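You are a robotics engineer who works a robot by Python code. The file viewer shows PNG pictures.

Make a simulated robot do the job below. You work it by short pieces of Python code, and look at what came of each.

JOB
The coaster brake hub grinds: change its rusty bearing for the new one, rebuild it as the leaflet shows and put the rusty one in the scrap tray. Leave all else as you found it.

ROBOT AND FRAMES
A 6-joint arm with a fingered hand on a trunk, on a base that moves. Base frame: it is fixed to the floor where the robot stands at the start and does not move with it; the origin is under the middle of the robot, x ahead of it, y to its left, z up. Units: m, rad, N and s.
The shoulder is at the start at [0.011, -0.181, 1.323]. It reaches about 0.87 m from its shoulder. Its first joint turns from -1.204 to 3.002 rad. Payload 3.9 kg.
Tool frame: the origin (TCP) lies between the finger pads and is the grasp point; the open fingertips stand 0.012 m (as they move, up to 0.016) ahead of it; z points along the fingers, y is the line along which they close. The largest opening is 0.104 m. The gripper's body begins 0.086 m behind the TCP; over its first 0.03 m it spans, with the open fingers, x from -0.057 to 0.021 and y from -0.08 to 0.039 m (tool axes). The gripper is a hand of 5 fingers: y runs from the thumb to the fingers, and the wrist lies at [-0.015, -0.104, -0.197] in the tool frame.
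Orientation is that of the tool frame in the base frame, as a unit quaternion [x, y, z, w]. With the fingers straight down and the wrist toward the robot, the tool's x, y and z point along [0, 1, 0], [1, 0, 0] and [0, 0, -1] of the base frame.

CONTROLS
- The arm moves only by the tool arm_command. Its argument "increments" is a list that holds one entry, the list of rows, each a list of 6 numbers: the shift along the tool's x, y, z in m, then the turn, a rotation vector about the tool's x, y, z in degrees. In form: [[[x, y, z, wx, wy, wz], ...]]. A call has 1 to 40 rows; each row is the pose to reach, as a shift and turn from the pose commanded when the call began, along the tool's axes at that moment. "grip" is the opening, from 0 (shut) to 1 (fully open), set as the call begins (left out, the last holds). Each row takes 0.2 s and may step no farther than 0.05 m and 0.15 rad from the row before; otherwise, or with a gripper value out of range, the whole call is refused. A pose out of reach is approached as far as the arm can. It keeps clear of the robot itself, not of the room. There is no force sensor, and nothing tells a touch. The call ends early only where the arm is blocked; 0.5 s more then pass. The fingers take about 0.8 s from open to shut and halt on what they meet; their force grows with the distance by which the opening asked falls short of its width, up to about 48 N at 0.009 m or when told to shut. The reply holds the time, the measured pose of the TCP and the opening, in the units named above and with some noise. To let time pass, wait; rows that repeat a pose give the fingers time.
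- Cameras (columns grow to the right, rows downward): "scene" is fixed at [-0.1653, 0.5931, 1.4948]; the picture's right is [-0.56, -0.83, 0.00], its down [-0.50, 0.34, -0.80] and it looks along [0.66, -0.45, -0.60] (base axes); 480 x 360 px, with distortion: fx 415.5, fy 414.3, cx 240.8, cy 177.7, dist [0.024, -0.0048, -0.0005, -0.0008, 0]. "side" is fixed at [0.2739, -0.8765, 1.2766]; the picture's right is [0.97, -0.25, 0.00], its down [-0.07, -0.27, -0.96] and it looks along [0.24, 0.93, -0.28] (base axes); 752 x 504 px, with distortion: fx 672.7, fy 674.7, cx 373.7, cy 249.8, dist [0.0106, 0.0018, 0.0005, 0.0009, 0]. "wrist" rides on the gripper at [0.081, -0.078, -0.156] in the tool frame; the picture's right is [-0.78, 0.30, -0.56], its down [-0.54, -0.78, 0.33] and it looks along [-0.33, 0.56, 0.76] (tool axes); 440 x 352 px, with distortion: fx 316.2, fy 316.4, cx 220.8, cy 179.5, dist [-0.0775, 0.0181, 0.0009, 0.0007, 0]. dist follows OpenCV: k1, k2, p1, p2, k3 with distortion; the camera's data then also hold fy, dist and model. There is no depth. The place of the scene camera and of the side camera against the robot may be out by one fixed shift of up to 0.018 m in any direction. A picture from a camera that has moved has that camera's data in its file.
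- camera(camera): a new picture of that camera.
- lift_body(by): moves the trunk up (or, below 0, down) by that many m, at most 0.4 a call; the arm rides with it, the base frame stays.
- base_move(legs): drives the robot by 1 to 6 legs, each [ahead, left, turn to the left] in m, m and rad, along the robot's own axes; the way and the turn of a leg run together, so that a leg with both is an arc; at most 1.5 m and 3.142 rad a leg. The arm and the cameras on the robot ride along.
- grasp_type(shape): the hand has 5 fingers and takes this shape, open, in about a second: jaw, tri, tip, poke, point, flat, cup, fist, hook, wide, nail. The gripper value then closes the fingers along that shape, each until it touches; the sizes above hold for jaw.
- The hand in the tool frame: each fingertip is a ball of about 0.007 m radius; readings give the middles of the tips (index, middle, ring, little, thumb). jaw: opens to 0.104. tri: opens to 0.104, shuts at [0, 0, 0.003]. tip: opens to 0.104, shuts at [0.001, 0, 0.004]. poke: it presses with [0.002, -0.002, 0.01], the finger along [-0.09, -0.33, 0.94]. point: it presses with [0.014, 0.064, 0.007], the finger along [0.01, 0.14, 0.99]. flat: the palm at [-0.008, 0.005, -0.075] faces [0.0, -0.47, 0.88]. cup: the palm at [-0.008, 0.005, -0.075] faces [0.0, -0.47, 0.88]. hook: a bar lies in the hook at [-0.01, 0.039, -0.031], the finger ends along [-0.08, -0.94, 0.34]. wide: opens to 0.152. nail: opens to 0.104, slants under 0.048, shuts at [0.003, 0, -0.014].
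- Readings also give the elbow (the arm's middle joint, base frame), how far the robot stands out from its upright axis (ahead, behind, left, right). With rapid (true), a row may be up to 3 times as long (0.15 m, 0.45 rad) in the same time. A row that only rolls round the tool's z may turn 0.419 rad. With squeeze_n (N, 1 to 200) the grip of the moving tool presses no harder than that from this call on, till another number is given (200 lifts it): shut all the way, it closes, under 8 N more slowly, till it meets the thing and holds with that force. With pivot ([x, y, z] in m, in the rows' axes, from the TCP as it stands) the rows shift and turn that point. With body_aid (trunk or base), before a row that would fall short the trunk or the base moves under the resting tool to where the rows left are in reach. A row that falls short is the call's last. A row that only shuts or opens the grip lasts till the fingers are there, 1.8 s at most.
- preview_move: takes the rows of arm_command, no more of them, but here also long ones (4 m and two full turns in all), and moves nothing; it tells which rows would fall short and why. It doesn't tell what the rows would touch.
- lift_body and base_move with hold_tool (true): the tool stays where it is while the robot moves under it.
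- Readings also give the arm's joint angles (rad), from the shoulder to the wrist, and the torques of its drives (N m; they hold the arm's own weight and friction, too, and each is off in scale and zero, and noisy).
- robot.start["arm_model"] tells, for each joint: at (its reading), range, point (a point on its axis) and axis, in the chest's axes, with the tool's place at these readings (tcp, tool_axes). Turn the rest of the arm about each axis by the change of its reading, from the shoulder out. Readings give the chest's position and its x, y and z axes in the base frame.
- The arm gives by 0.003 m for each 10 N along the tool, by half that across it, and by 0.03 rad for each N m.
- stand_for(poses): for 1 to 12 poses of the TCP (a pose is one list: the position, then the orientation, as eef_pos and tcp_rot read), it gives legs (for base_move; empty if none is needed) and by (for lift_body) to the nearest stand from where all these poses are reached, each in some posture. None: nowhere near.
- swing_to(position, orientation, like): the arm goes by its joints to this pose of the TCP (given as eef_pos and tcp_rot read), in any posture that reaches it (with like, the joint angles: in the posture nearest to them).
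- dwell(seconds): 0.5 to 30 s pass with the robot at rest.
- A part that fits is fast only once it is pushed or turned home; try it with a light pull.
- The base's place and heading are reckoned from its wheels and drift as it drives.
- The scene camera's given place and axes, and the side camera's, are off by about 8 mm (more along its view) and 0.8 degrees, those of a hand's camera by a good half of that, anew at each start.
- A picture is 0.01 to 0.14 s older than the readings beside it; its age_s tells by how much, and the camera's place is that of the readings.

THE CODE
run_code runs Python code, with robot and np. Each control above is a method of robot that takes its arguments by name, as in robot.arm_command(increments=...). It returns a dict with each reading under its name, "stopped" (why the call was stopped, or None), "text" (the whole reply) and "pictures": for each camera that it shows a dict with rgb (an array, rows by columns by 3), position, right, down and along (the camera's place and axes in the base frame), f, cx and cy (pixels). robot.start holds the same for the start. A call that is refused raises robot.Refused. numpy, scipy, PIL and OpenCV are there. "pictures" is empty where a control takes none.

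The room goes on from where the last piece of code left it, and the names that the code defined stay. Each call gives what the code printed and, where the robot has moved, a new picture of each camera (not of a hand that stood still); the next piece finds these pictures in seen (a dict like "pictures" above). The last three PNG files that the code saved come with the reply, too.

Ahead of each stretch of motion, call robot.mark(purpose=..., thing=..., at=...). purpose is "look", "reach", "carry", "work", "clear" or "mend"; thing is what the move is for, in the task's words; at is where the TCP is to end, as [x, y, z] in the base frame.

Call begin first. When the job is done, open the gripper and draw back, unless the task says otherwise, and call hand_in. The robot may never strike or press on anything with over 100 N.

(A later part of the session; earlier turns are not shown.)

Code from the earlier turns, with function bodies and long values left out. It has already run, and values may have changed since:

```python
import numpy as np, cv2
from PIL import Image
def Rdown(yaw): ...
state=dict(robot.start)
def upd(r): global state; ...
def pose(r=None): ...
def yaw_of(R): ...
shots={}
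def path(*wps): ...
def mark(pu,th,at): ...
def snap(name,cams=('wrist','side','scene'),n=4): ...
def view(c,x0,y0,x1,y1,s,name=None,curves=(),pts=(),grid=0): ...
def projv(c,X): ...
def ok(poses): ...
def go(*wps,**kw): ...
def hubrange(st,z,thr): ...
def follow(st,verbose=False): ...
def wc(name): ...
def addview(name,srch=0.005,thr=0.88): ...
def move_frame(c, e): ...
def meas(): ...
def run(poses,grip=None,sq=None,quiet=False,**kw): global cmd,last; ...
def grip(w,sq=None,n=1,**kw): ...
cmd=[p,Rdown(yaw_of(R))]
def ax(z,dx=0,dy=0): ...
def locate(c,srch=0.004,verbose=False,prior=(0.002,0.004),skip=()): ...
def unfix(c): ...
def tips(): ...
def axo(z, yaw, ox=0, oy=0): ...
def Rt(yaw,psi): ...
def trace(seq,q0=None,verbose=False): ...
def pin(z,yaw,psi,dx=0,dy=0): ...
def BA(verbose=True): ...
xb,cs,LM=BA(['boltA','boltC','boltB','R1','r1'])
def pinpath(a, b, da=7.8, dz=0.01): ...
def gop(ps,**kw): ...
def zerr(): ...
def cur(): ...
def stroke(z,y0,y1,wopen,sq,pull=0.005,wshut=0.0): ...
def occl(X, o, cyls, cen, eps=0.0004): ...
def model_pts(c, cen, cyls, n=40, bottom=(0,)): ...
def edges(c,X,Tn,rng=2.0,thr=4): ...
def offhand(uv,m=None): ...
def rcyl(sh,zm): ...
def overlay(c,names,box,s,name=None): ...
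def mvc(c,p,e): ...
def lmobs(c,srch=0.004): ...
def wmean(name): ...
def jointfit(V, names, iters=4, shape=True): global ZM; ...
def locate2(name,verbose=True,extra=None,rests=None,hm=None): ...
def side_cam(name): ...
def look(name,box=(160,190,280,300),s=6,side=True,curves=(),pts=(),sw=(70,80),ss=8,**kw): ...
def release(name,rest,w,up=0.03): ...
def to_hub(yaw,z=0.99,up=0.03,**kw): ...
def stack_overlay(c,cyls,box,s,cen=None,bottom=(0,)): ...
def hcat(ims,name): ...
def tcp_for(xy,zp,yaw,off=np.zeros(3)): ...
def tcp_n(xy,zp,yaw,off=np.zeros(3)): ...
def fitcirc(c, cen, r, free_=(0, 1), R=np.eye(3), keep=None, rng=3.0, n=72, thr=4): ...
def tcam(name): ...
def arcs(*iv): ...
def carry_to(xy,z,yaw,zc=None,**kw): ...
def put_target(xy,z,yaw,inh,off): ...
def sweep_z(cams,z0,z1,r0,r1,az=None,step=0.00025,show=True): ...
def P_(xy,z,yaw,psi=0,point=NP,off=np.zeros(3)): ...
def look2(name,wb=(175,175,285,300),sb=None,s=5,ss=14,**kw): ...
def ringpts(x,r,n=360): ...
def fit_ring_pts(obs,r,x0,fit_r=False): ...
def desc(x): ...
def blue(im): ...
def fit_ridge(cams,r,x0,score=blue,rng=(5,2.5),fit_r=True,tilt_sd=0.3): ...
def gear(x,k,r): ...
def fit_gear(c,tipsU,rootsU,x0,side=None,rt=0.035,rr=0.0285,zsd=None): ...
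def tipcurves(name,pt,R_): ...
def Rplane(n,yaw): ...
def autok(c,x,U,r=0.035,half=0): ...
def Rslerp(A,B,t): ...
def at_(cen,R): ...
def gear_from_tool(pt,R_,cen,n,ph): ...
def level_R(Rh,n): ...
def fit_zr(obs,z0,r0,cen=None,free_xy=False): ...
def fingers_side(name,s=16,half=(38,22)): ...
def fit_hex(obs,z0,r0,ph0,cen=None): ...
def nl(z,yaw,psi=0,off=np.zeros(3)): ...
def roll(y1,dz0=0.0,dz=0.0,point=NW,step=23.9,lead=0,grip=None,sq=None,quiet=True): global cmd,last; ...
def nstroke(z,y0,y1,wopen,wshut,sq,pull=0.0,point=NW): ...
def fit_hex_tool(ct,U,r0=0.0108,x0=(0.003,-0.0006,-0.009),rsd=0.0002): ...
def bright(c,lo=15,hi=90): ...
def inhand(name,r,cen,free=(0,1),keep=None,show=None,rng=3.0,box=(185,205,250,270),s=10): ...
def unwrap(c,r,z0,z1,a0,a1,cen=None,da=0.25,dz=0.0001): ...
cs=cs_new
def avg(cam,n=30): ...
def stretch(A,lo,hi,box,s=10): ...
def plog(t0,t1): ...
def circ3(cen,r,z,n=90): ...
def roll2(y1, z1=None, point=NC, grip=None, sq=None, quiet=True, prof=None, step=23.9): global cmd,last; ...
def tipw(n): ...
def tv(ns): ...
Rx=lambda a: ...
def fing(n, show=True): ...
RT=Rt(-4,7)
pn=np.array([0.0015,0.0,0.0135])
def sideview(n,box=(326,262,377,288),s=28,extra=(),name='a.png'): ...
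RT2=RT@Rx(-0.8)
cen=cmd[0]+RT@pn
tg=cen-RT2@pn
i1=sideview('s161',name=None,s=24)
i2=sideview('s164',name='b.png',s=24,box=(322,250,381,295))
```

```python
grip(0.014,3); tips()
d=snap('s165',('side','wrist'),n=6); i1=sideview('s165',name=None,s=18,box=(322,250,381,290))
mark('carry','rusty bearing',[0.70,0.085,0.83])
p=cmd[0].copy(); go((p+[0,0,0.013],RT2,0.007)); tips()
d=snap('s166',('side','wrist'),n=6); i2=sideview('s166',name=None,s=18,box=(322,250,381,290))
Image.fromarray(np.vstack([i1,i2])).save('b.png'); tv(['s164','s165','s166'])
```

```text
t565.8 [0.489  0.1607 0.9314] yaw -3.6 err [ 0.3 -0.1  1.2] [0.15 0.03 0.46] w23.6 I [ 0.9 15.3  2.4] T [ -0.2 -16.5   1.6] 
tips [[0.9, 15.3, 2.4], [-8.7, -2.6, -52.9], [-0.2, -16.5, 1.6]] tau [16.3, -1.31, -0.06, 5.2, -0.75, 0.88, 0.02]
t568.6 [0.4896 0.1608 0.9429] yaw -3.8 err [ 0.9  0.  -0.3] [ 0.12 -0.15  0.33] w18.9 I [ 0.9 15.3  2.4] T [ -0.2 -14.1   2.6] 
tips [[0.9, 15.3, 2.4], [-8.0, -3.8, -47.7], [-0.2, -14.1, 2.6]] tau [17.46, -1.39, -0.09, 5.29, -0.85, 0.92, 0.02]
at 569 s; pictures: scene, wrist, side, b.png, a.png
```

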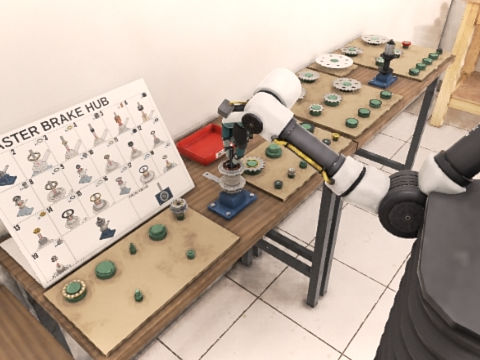

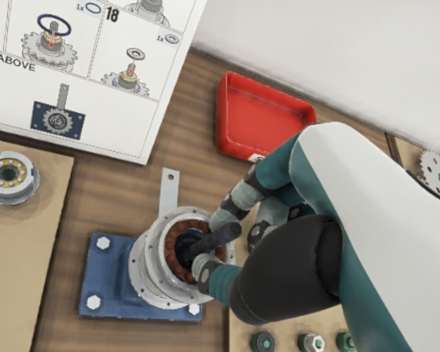

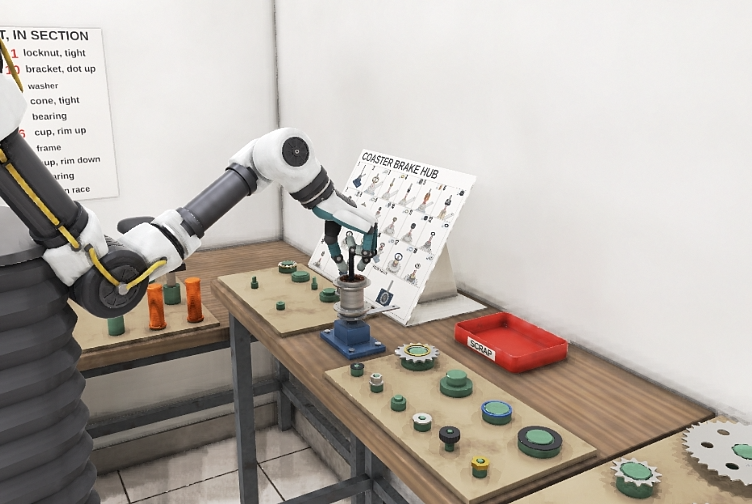

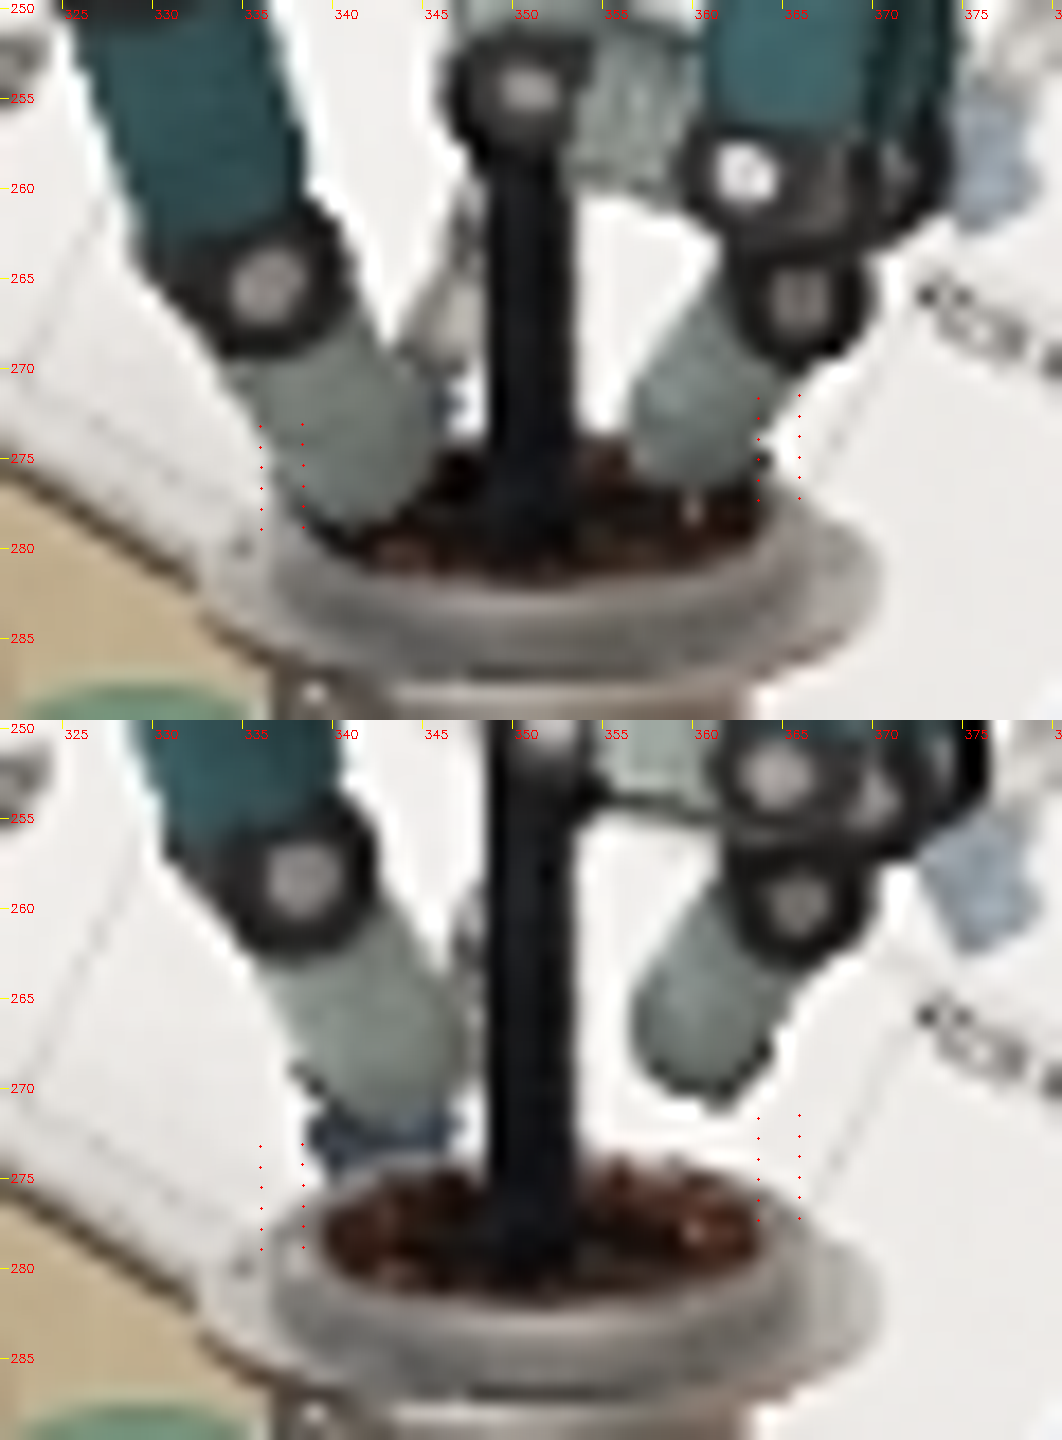

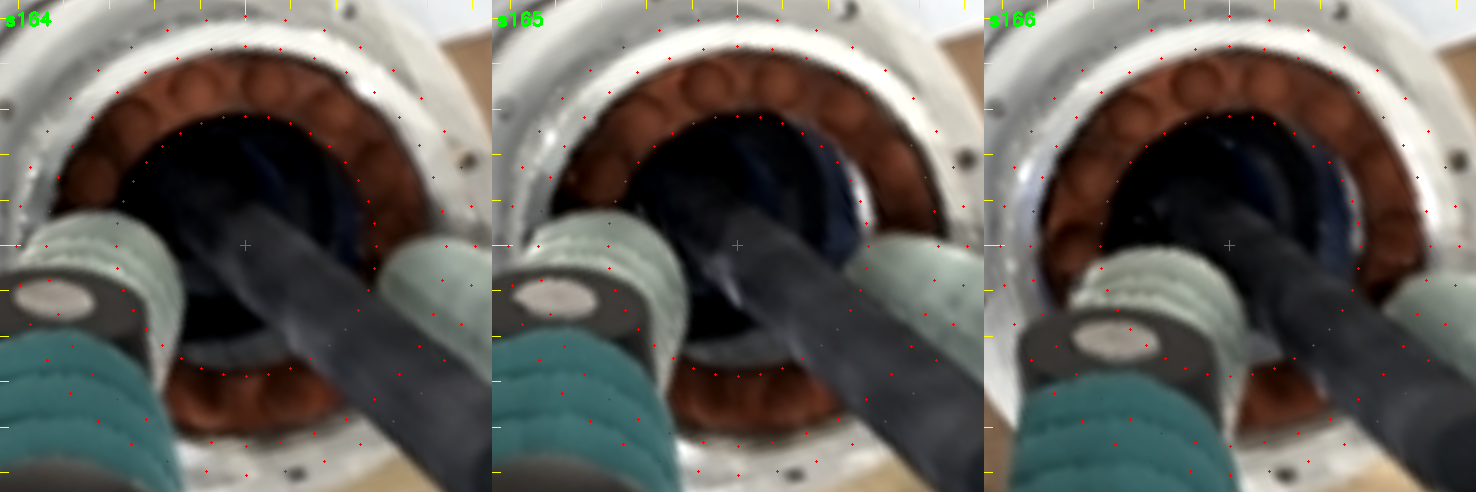

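```python
for n in ['s2','s3','s118','s123']:
    Image.fromarray(shots[n]['wrist']['rgb']).resize((880,704),Image.BICUBIC).save('t_%s.png'%n)
im=np.vstack([np.hstack([np.array(Image.open('t_%s.png'%n)) for n in ns]) for ns in (['s2','s3'],['s118','s123'])]); Image.fromarray(im).save('a.png')
```

```text
at 569 s; pictures: t_s118.png, t_s123.png, a.png
```

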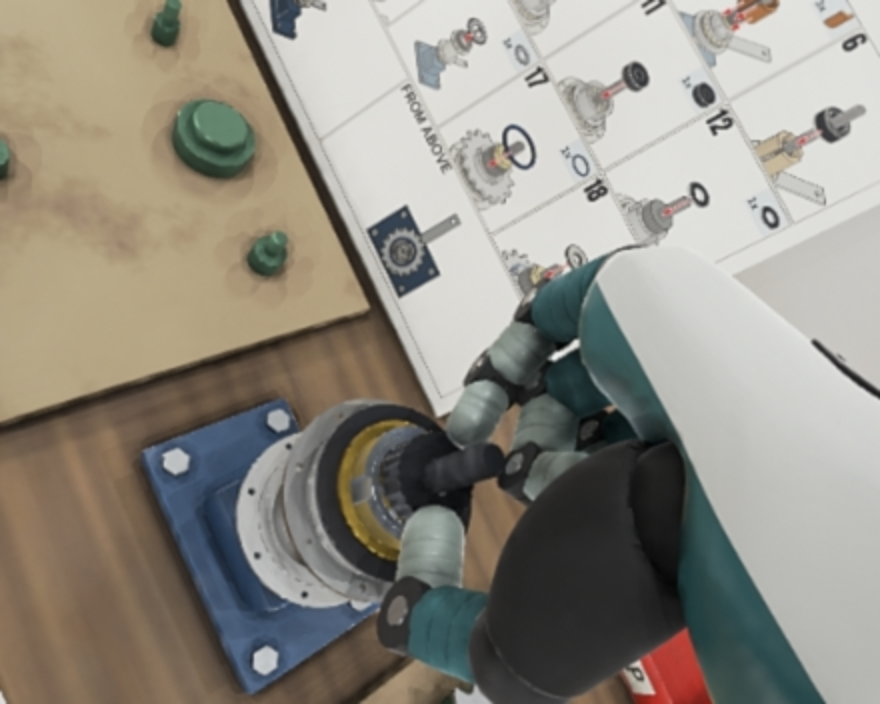

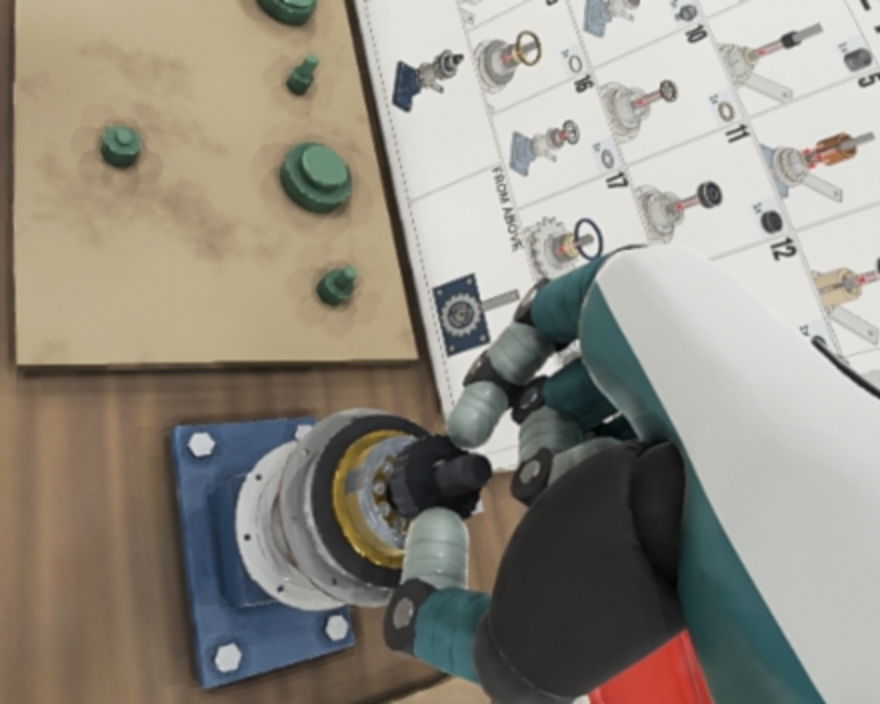

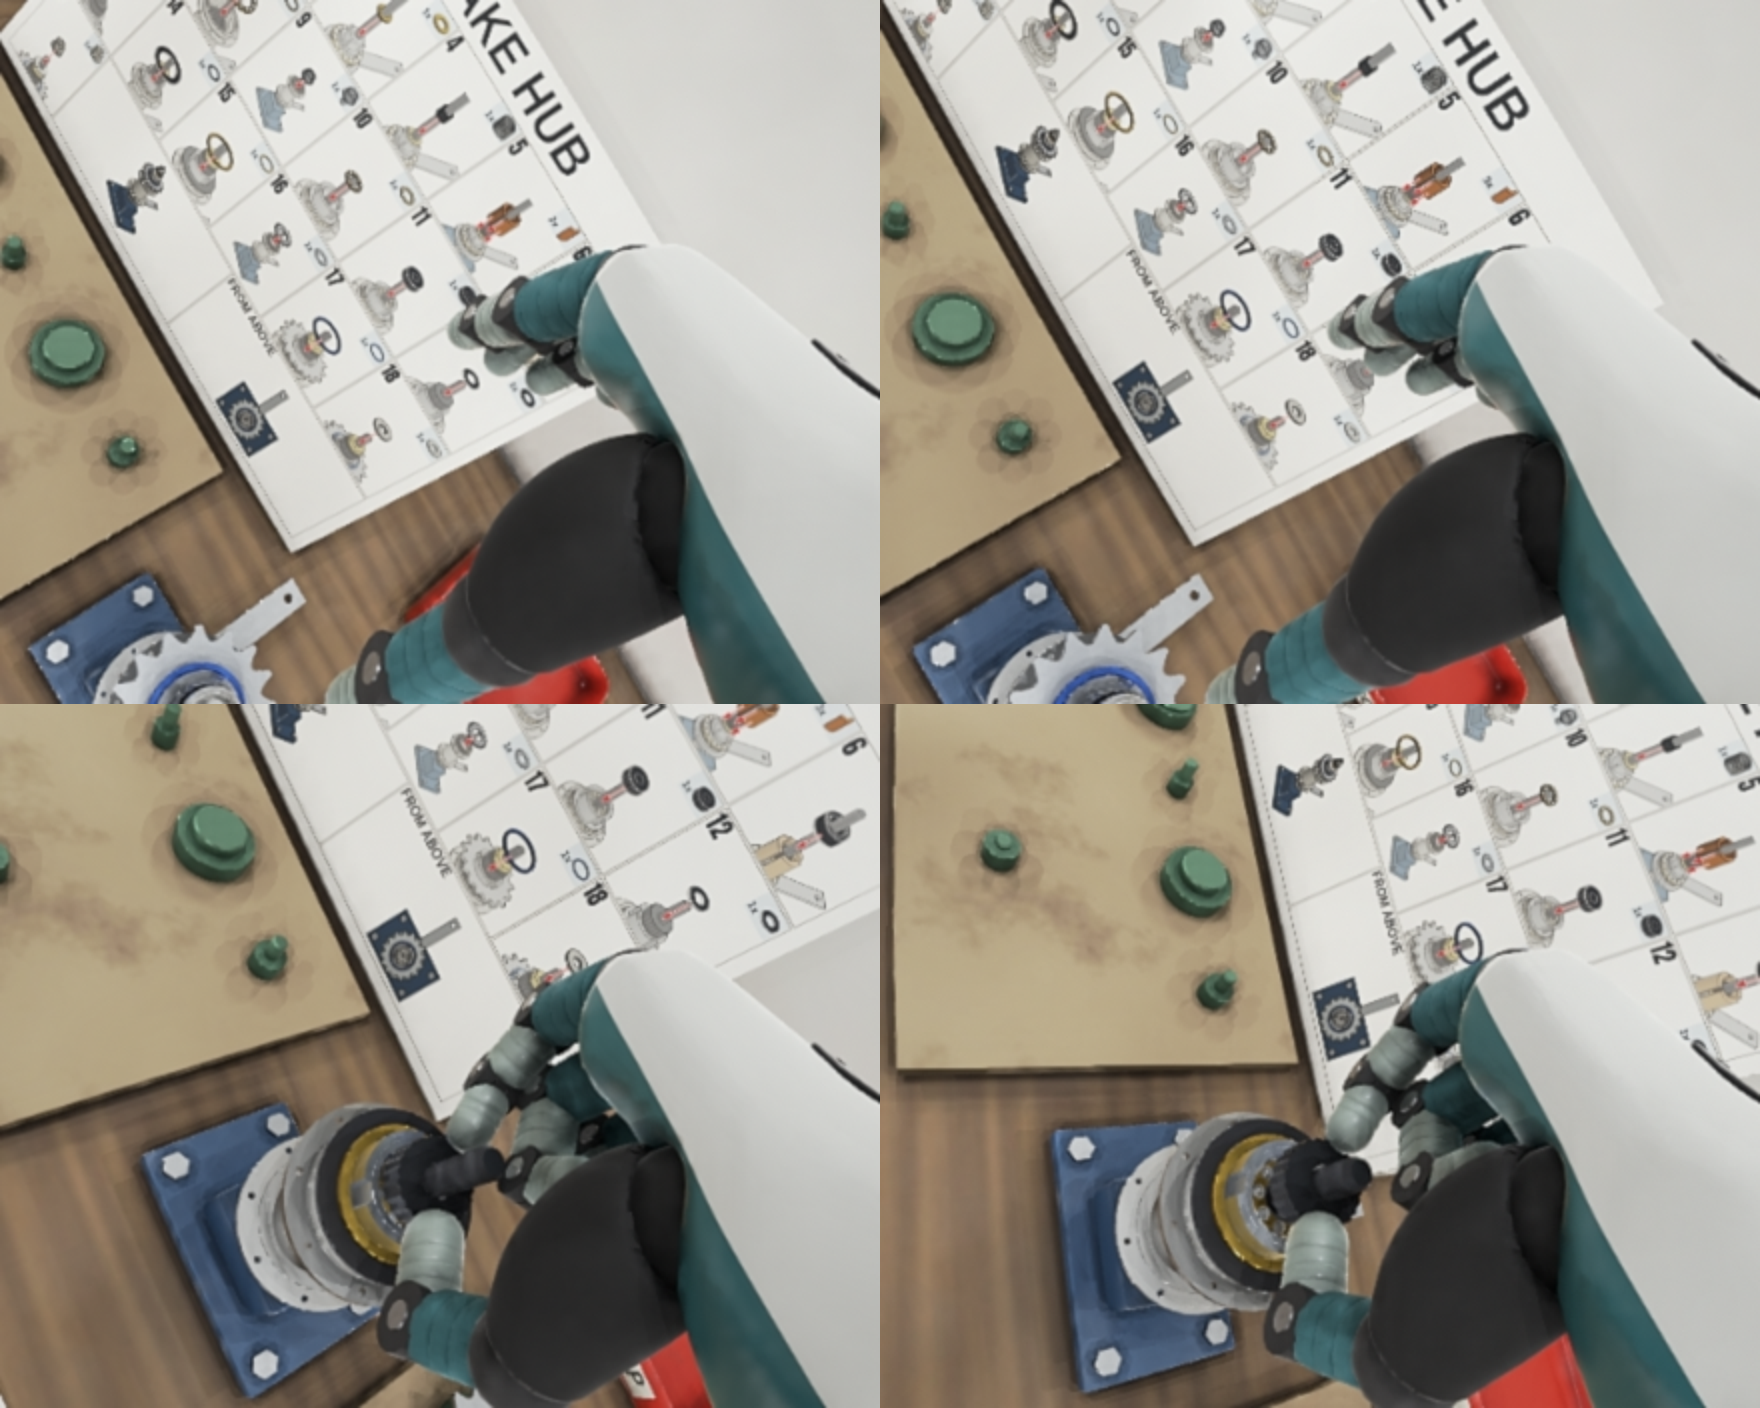

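```python
P0=np.array(LM['lf8_3']); eu=np.array(LM['lf11_3'])-np.array(LM['lf2_3']); eu/=np.linalg.norm(eu); ev=np.array(LM['lf8_7'])-np.array(LM['lf8_0']); ev-=eu*(ev@eu); ev/=np.linalg.norm(ev)
def leaf(c,u0,u1,v0,v1,res=0.00015):
    U,V=np.meshgrid(np.arange(u0,u1,res),np.arange(v1,v0,-res)); X=P0+U.ravel()[:,None]*eu+V.ravel()[:,None]*ev
    uv=projv(c,X).astype(np.float32); return cv2.remap(c['rgb'],uv[:,0].reshape(U.shape),uv[:,1].reshape(U.shape),cv2.INTER_CUBIC)
c118=locate2('s118',verbose=False)[0]; c3_=dict(cs['s3']) if 's3' in cs else wc('s3')
if 'rgb' not in c3_: c3_['rgb']=shots['s3']['wrist']['rgb']
Image.fromarray(leaf(c118,-0.02,0.13,0.06,0.17,0.00012)).save('a.png')
Image.fromarray(leaf(c3_,-0.12,0.08,0.0,0.17,0.00015)).save('b.png')
Image.fromarray(view(shots['s163']['scene'] if 'scene' in shots['s163'] else shots['s143']['scene'],0,120,130,240,10)).save('c.png')
```

```text
at 569 s; pictures: a.png, b.png, c.png
```

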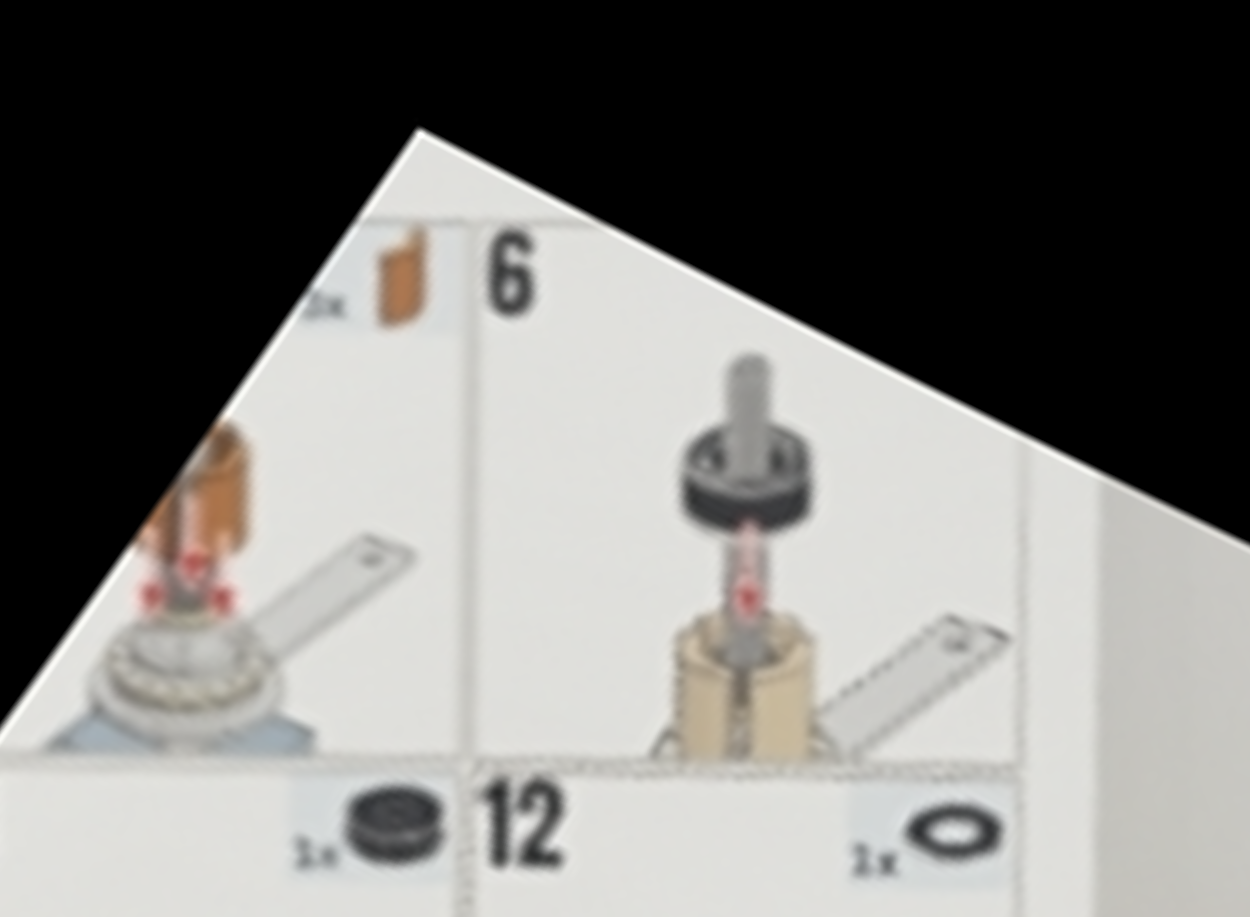

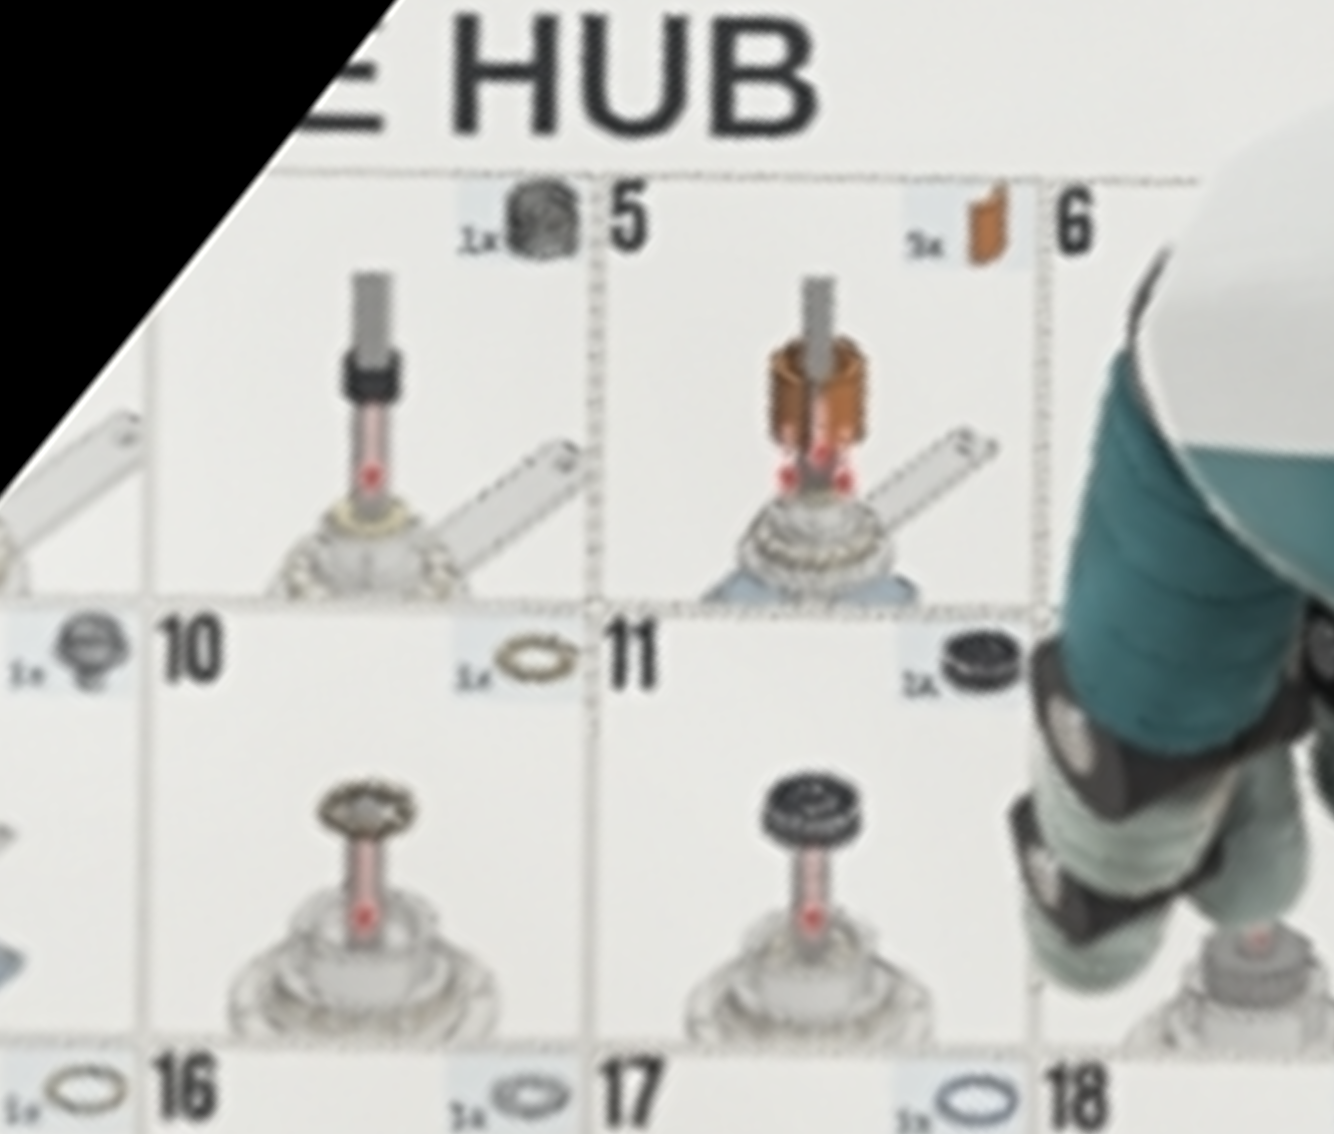

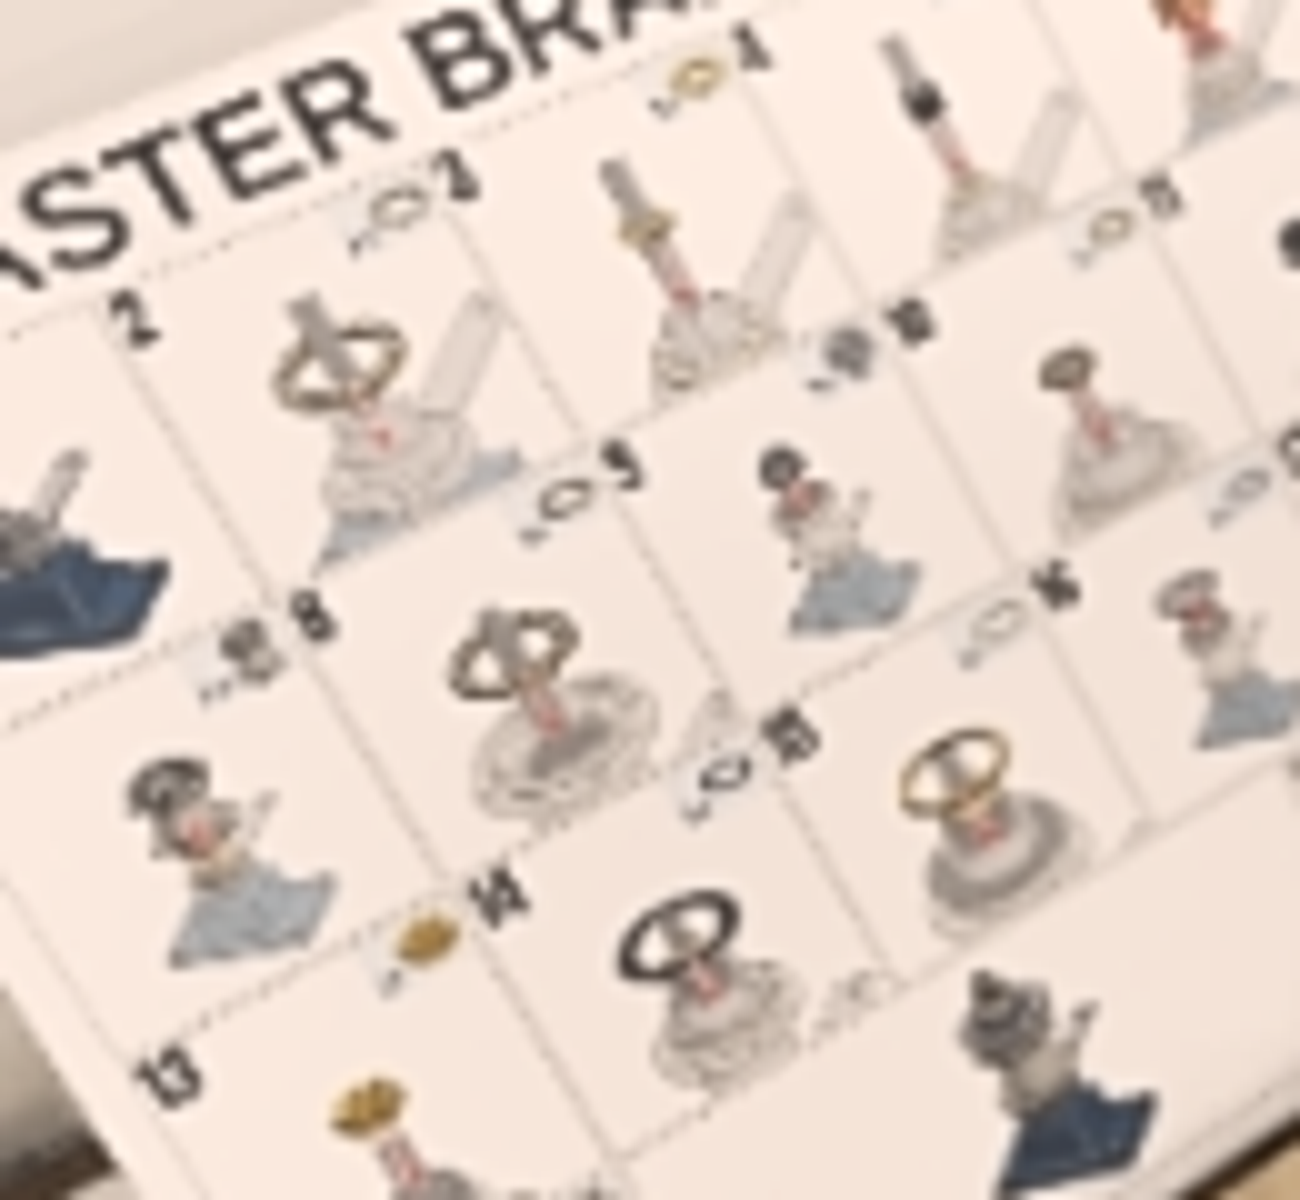

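```python
ims=[]
for n,i in [('s29',4),('s104',4),('s67',4),('s71',4),('s9',4),('s21',4),('s84',0),('s107',0),('s99',0),('s55',0),('s49',0),('s1',0)]:
    s_=shots[n]; st=s_['state']; p_,R_x=pose(st); cd=side_cam(n)
    if 'side' not in s_: continue
    t=p_+R_x@np.array(st['fingertips'])[i]
    u=projv(cd,t).round().astype(int); u=np.clip(u,[14,18],[736,492])
    im=view(cd,u[0]-13,u[1]-17,u[0]+13,u[1]+10,14,pts=[t]); cv2.putText(im,n+' y%.0f %.2fmm/px'%(yaw_of(R_x),((t-cd['position'])@cd['along'])/673*1e3),(5,15),0,0.5,(255,0,0),1); ims.append(im)
Image.fromarray(np.vstack([np.hstack(ims[i:i+4]) for i in range(0,12,4)])).save('a.png')
```

```text
at 569 s; pictures: a.png
```

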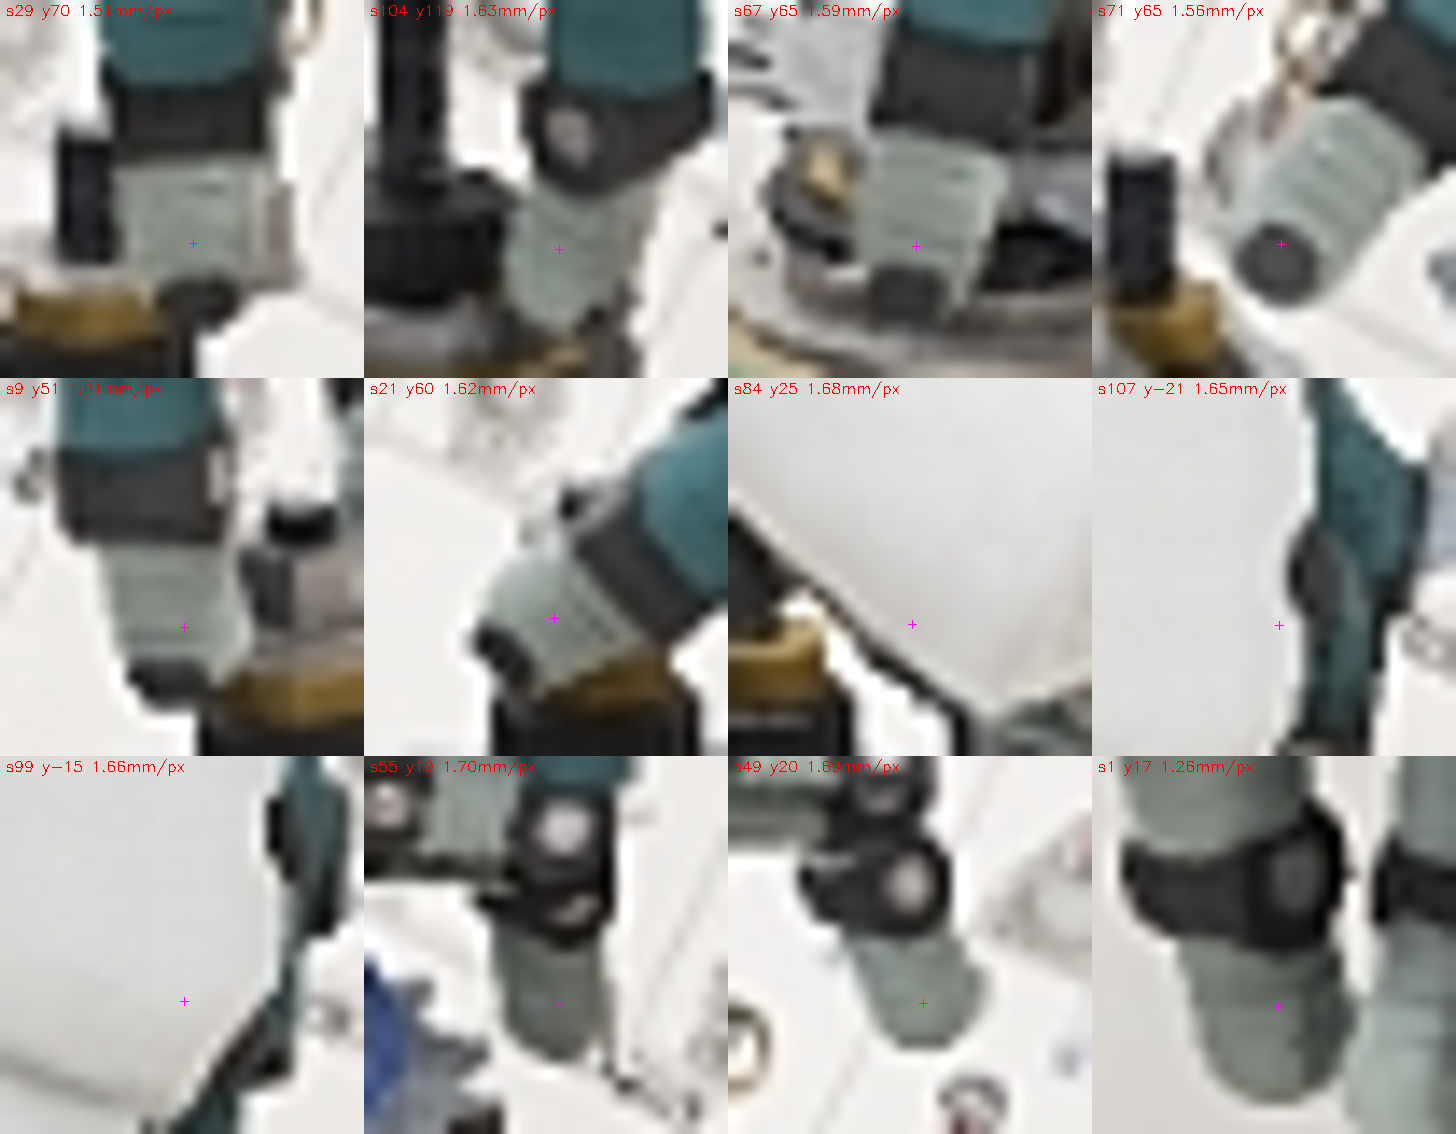

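```python
RP=Rt(-4,10); OI=np.array([0.0,0.0298,0.0035])
ex=Rdown(-4)[:,0]; ey=Rdown(-4)[:,1]; rh=-(np.cos(np.radians(8))*ex+np.sin(np.radians(8))*ey)
def pry(r,z,t=0.0,off=np.array([-0.0001,0.0005,0])): return ax(z)+rh*r+ey*t-RP@OI-off
mark('mend','rusty bearing',pry(0.0105,0.9175))
go((pry(0.014,0.938,0.020),RP,0.012),(pry(0.0135,0.934),RP,0.011),(pry(0.0122,0.9305),RP,0.006),grip=0.045,sq=200)
upd(robot.dwell(seconds=2.0)); tips()
c,pt,R_=look2('s167',wb=(165,160,275,290),sb=(300,245,385,300),ss=12)
def Opos(n,i=0):
    cc_,p_,R_x=locate2(n,verbose=False); O=p_+R_x@np.array(shots[n]['state']['fingertips'])[i]; d=O-ax(O[2])
    print(n,'O r %.1f t %.1f z %.4f'%(d@rh*1e3,d@np.cross([0,0,1],rh)*1e3,O[2])); return O
O=Opos('s167'); tv(['s167'])
```

```text
would fall short: row 4, 5 (row 4: the arm would meet the robot's body; short by 0.009 m and 0.0 rad; the last pose is in reach with the trunk moved by -0.1 m; with body_aid the robot looks for a place from which the rows are in reach)
Traceback (most recent call last):
  File "code246", line 5, in <module>
    go((pry(0.014,0.938,0.020),RP,0.012),(pry(0.0135,0.934),RP,0.011),(pry(0.0122,0.9305),RP,0.006),grip=0.045,sq=200)
    ~~^^^^^^^^^^^^^^^^^^^^^^^^^^^^^^^^^^^^^^^^^^^^^^^^^^^^^^^^^^^^^^^^^^^^^^^^^^^^^^^^^^^^^^^^^^^^^^^^^^^^^^^^^^^^^^^^
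  File "code29", line 10, in go
    if not ok(ps): raise RuntimeError('out of reach')
                   ^^^^^^^^^^^^^^^^^^^^^^^^^^^^^^^^^^
RuntimeError: out of reach
at 569 s; pictures: scene, wrist, side
```

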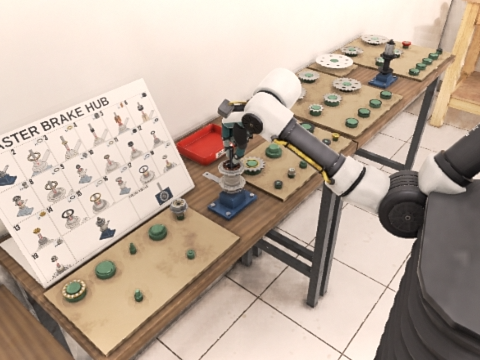

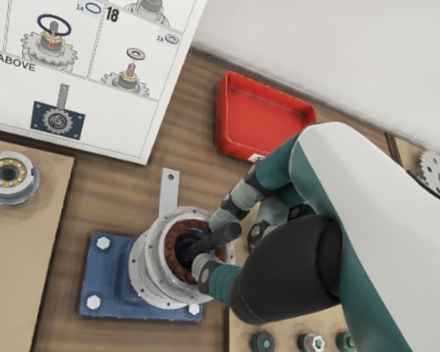

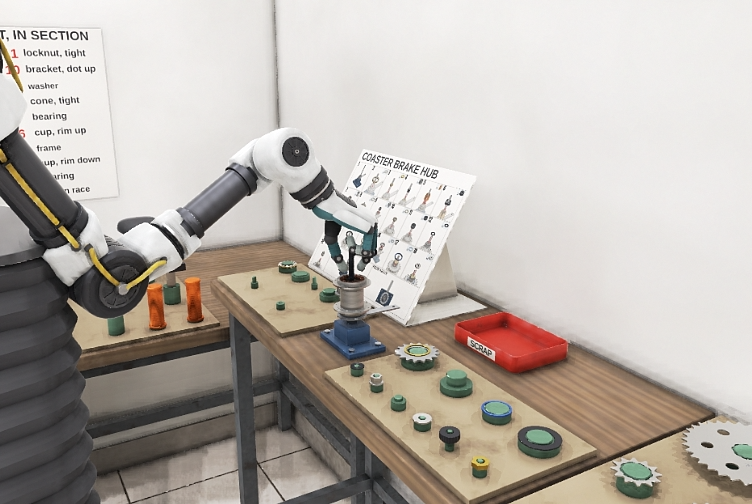

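```python
for YP in (8,12,15,20):
    RP=Rt(YP,10); ex=Rdown(YP)[:,0]; ey=Rdown(YP)[:,1]; rh=-(np.cos(np.radians(8))*ex+np.sin(np.radians(8))*ey)
    good=ok(path((pry(0.014,0.938,0.020),RP,0.012),(pry(0.0122,0.9305),RP,0.011),(pry(0.0095,0.912,-0.004),RP,0.01),(pry(0.02,0.935,-0.004),RP,0.01))); print(YP,good)
    if good and YP>=15: break
go((pry(0.014,0.938,0.020),RP,0.012),(pry(0.0135,0.934),RP,0.011),(pry(0.0122,0.9305),RP,0.006),grip=0.045,sq=200)
upd(robot.dwell(seconds=2.0)); tips()
c,pt,R_=look2('s167',wb=(165,160,275,290),sb=(300,245,385,300),ss=12)
def Opos(n,i=0):
    cc_,p_,R_x=locate2(n,verbose=False); O=p_+R_x@np.array(shots[n]['state']['fingertips'])[i]; d=O-ax(O[2])
    print(n,'O r %.1f t %.1f z %.4f'%(d@rh*1e3,d@np.cross([0,0,1],rh)*1e3,O[2])); return O
O=Opos('s167'); tv(['s167'])
```

```text
8 True
12 True
15 True
t570.4 [0.462  0.1434 0.9326] yaw 15.3 err [-0.1  0.4 -1.3] [ 0.19 -0.07  0.32] w42.6 I [ 0.5 28.8  4.8] T [  0.5 -30.2   2.6] 
tips [[0.5, 28.8, 4.8], [-9.6, -4.3, -46.3], [0.5, -30.2, 2.6]] tau [15.05, 0.15, -0.2, 5.49, -0.63, 0.95, 0.02]
s167 true [0.4621 0.1431 0.9334] yaw 15.38 -cmd [ 0.   0.1 -0.5] sd [0.27 0.22 0.32] 12 1
s167 O r 11.8 t -1.0 z 0.9288
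at 572 s; pictures: scene, wrist, side, s167.png, a.png
```

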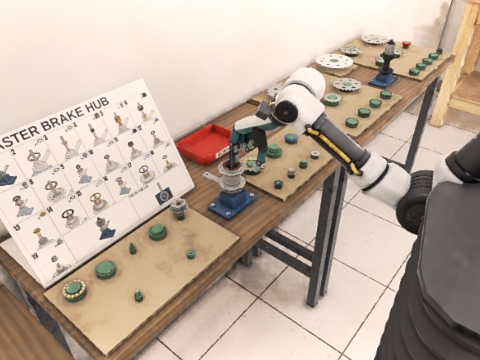

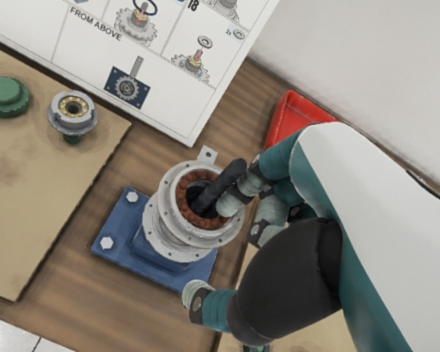

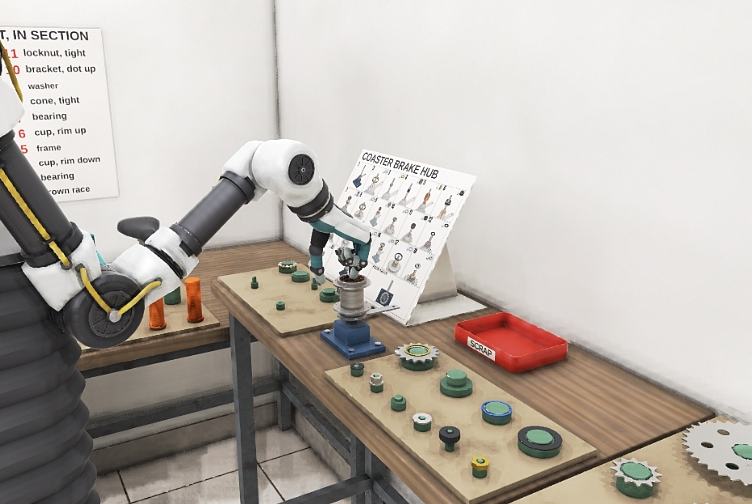

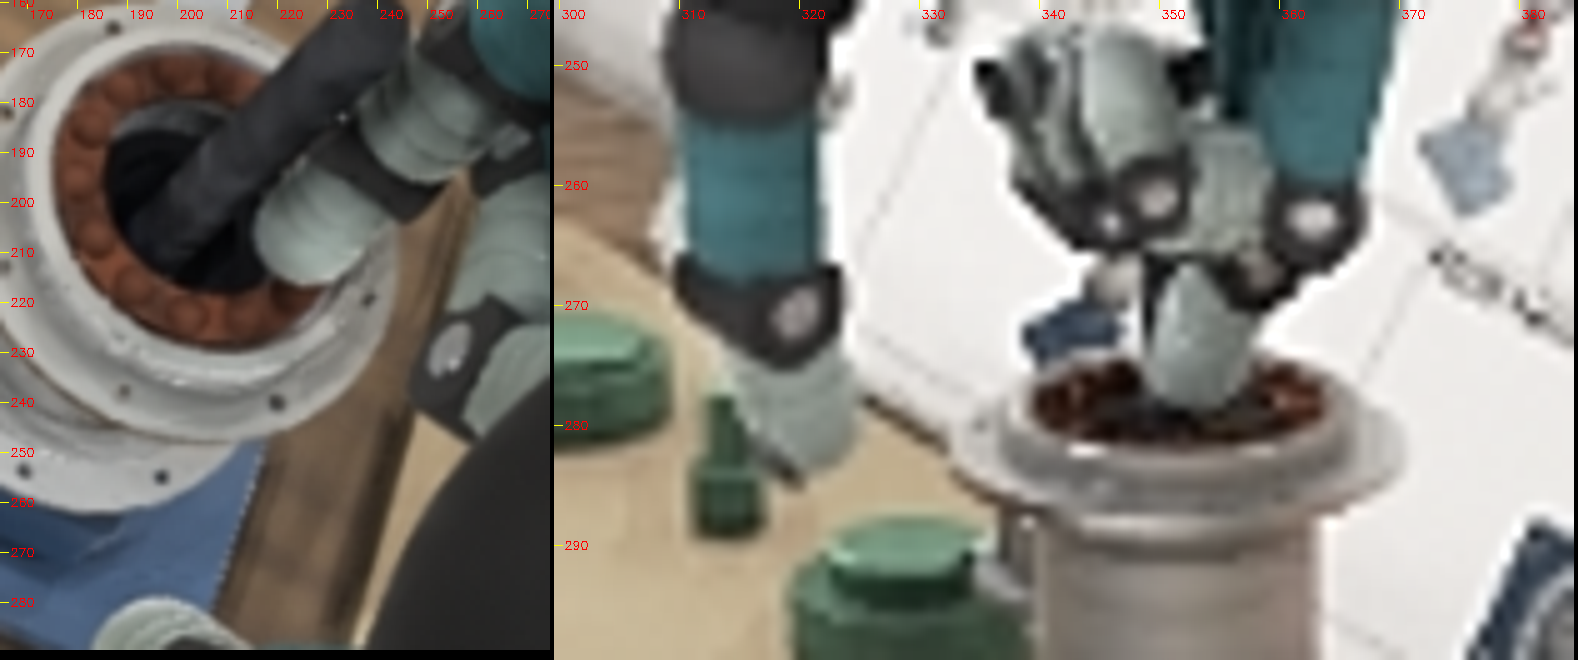

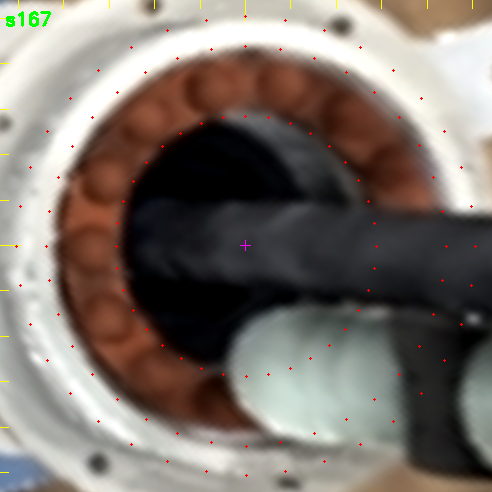

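```python
OI=np.array([0.0003,0.029,0.0045])
go((pry(0.0110,0.9240),RP,0.003),(pry(0.0140,0.9235),RP,0.002))
c,pt,R_=look2('s168',wb=(165,160,275,290),sb=(300,245,385,300),ss=12); tips()
O=Opos('s168'); tv(['s167','s168'])
```

```text
t573.6 [0.4634 0.1409 0.9288] yaw 15.4 err [ 0.3 -0.   0.9] [ 0.21 -0.05  0.4 ] w46.3 I [ 0.2 28.6  3.3] T [  0.5 -30.2   2.6] 
s168 true [0.4628 0.1419 0.9276] yaw 15.46 -cmd [-0.4  1.  -0.3] sd [0.26 0.21 0.31] 12 1
tips [[0.2, 28.6, 3.3], [-9.6, -4.3, -46.3], [0.5, -30.2, 2.6]] tau [14.65, 1.64, -0.13, 5.51, -0.97, 0.74, -0.03]
s168 O r 13.6 t -0.6 z 0.9244
at 574 s; pictures: scene, wrist, side, s168.png, a.png
```

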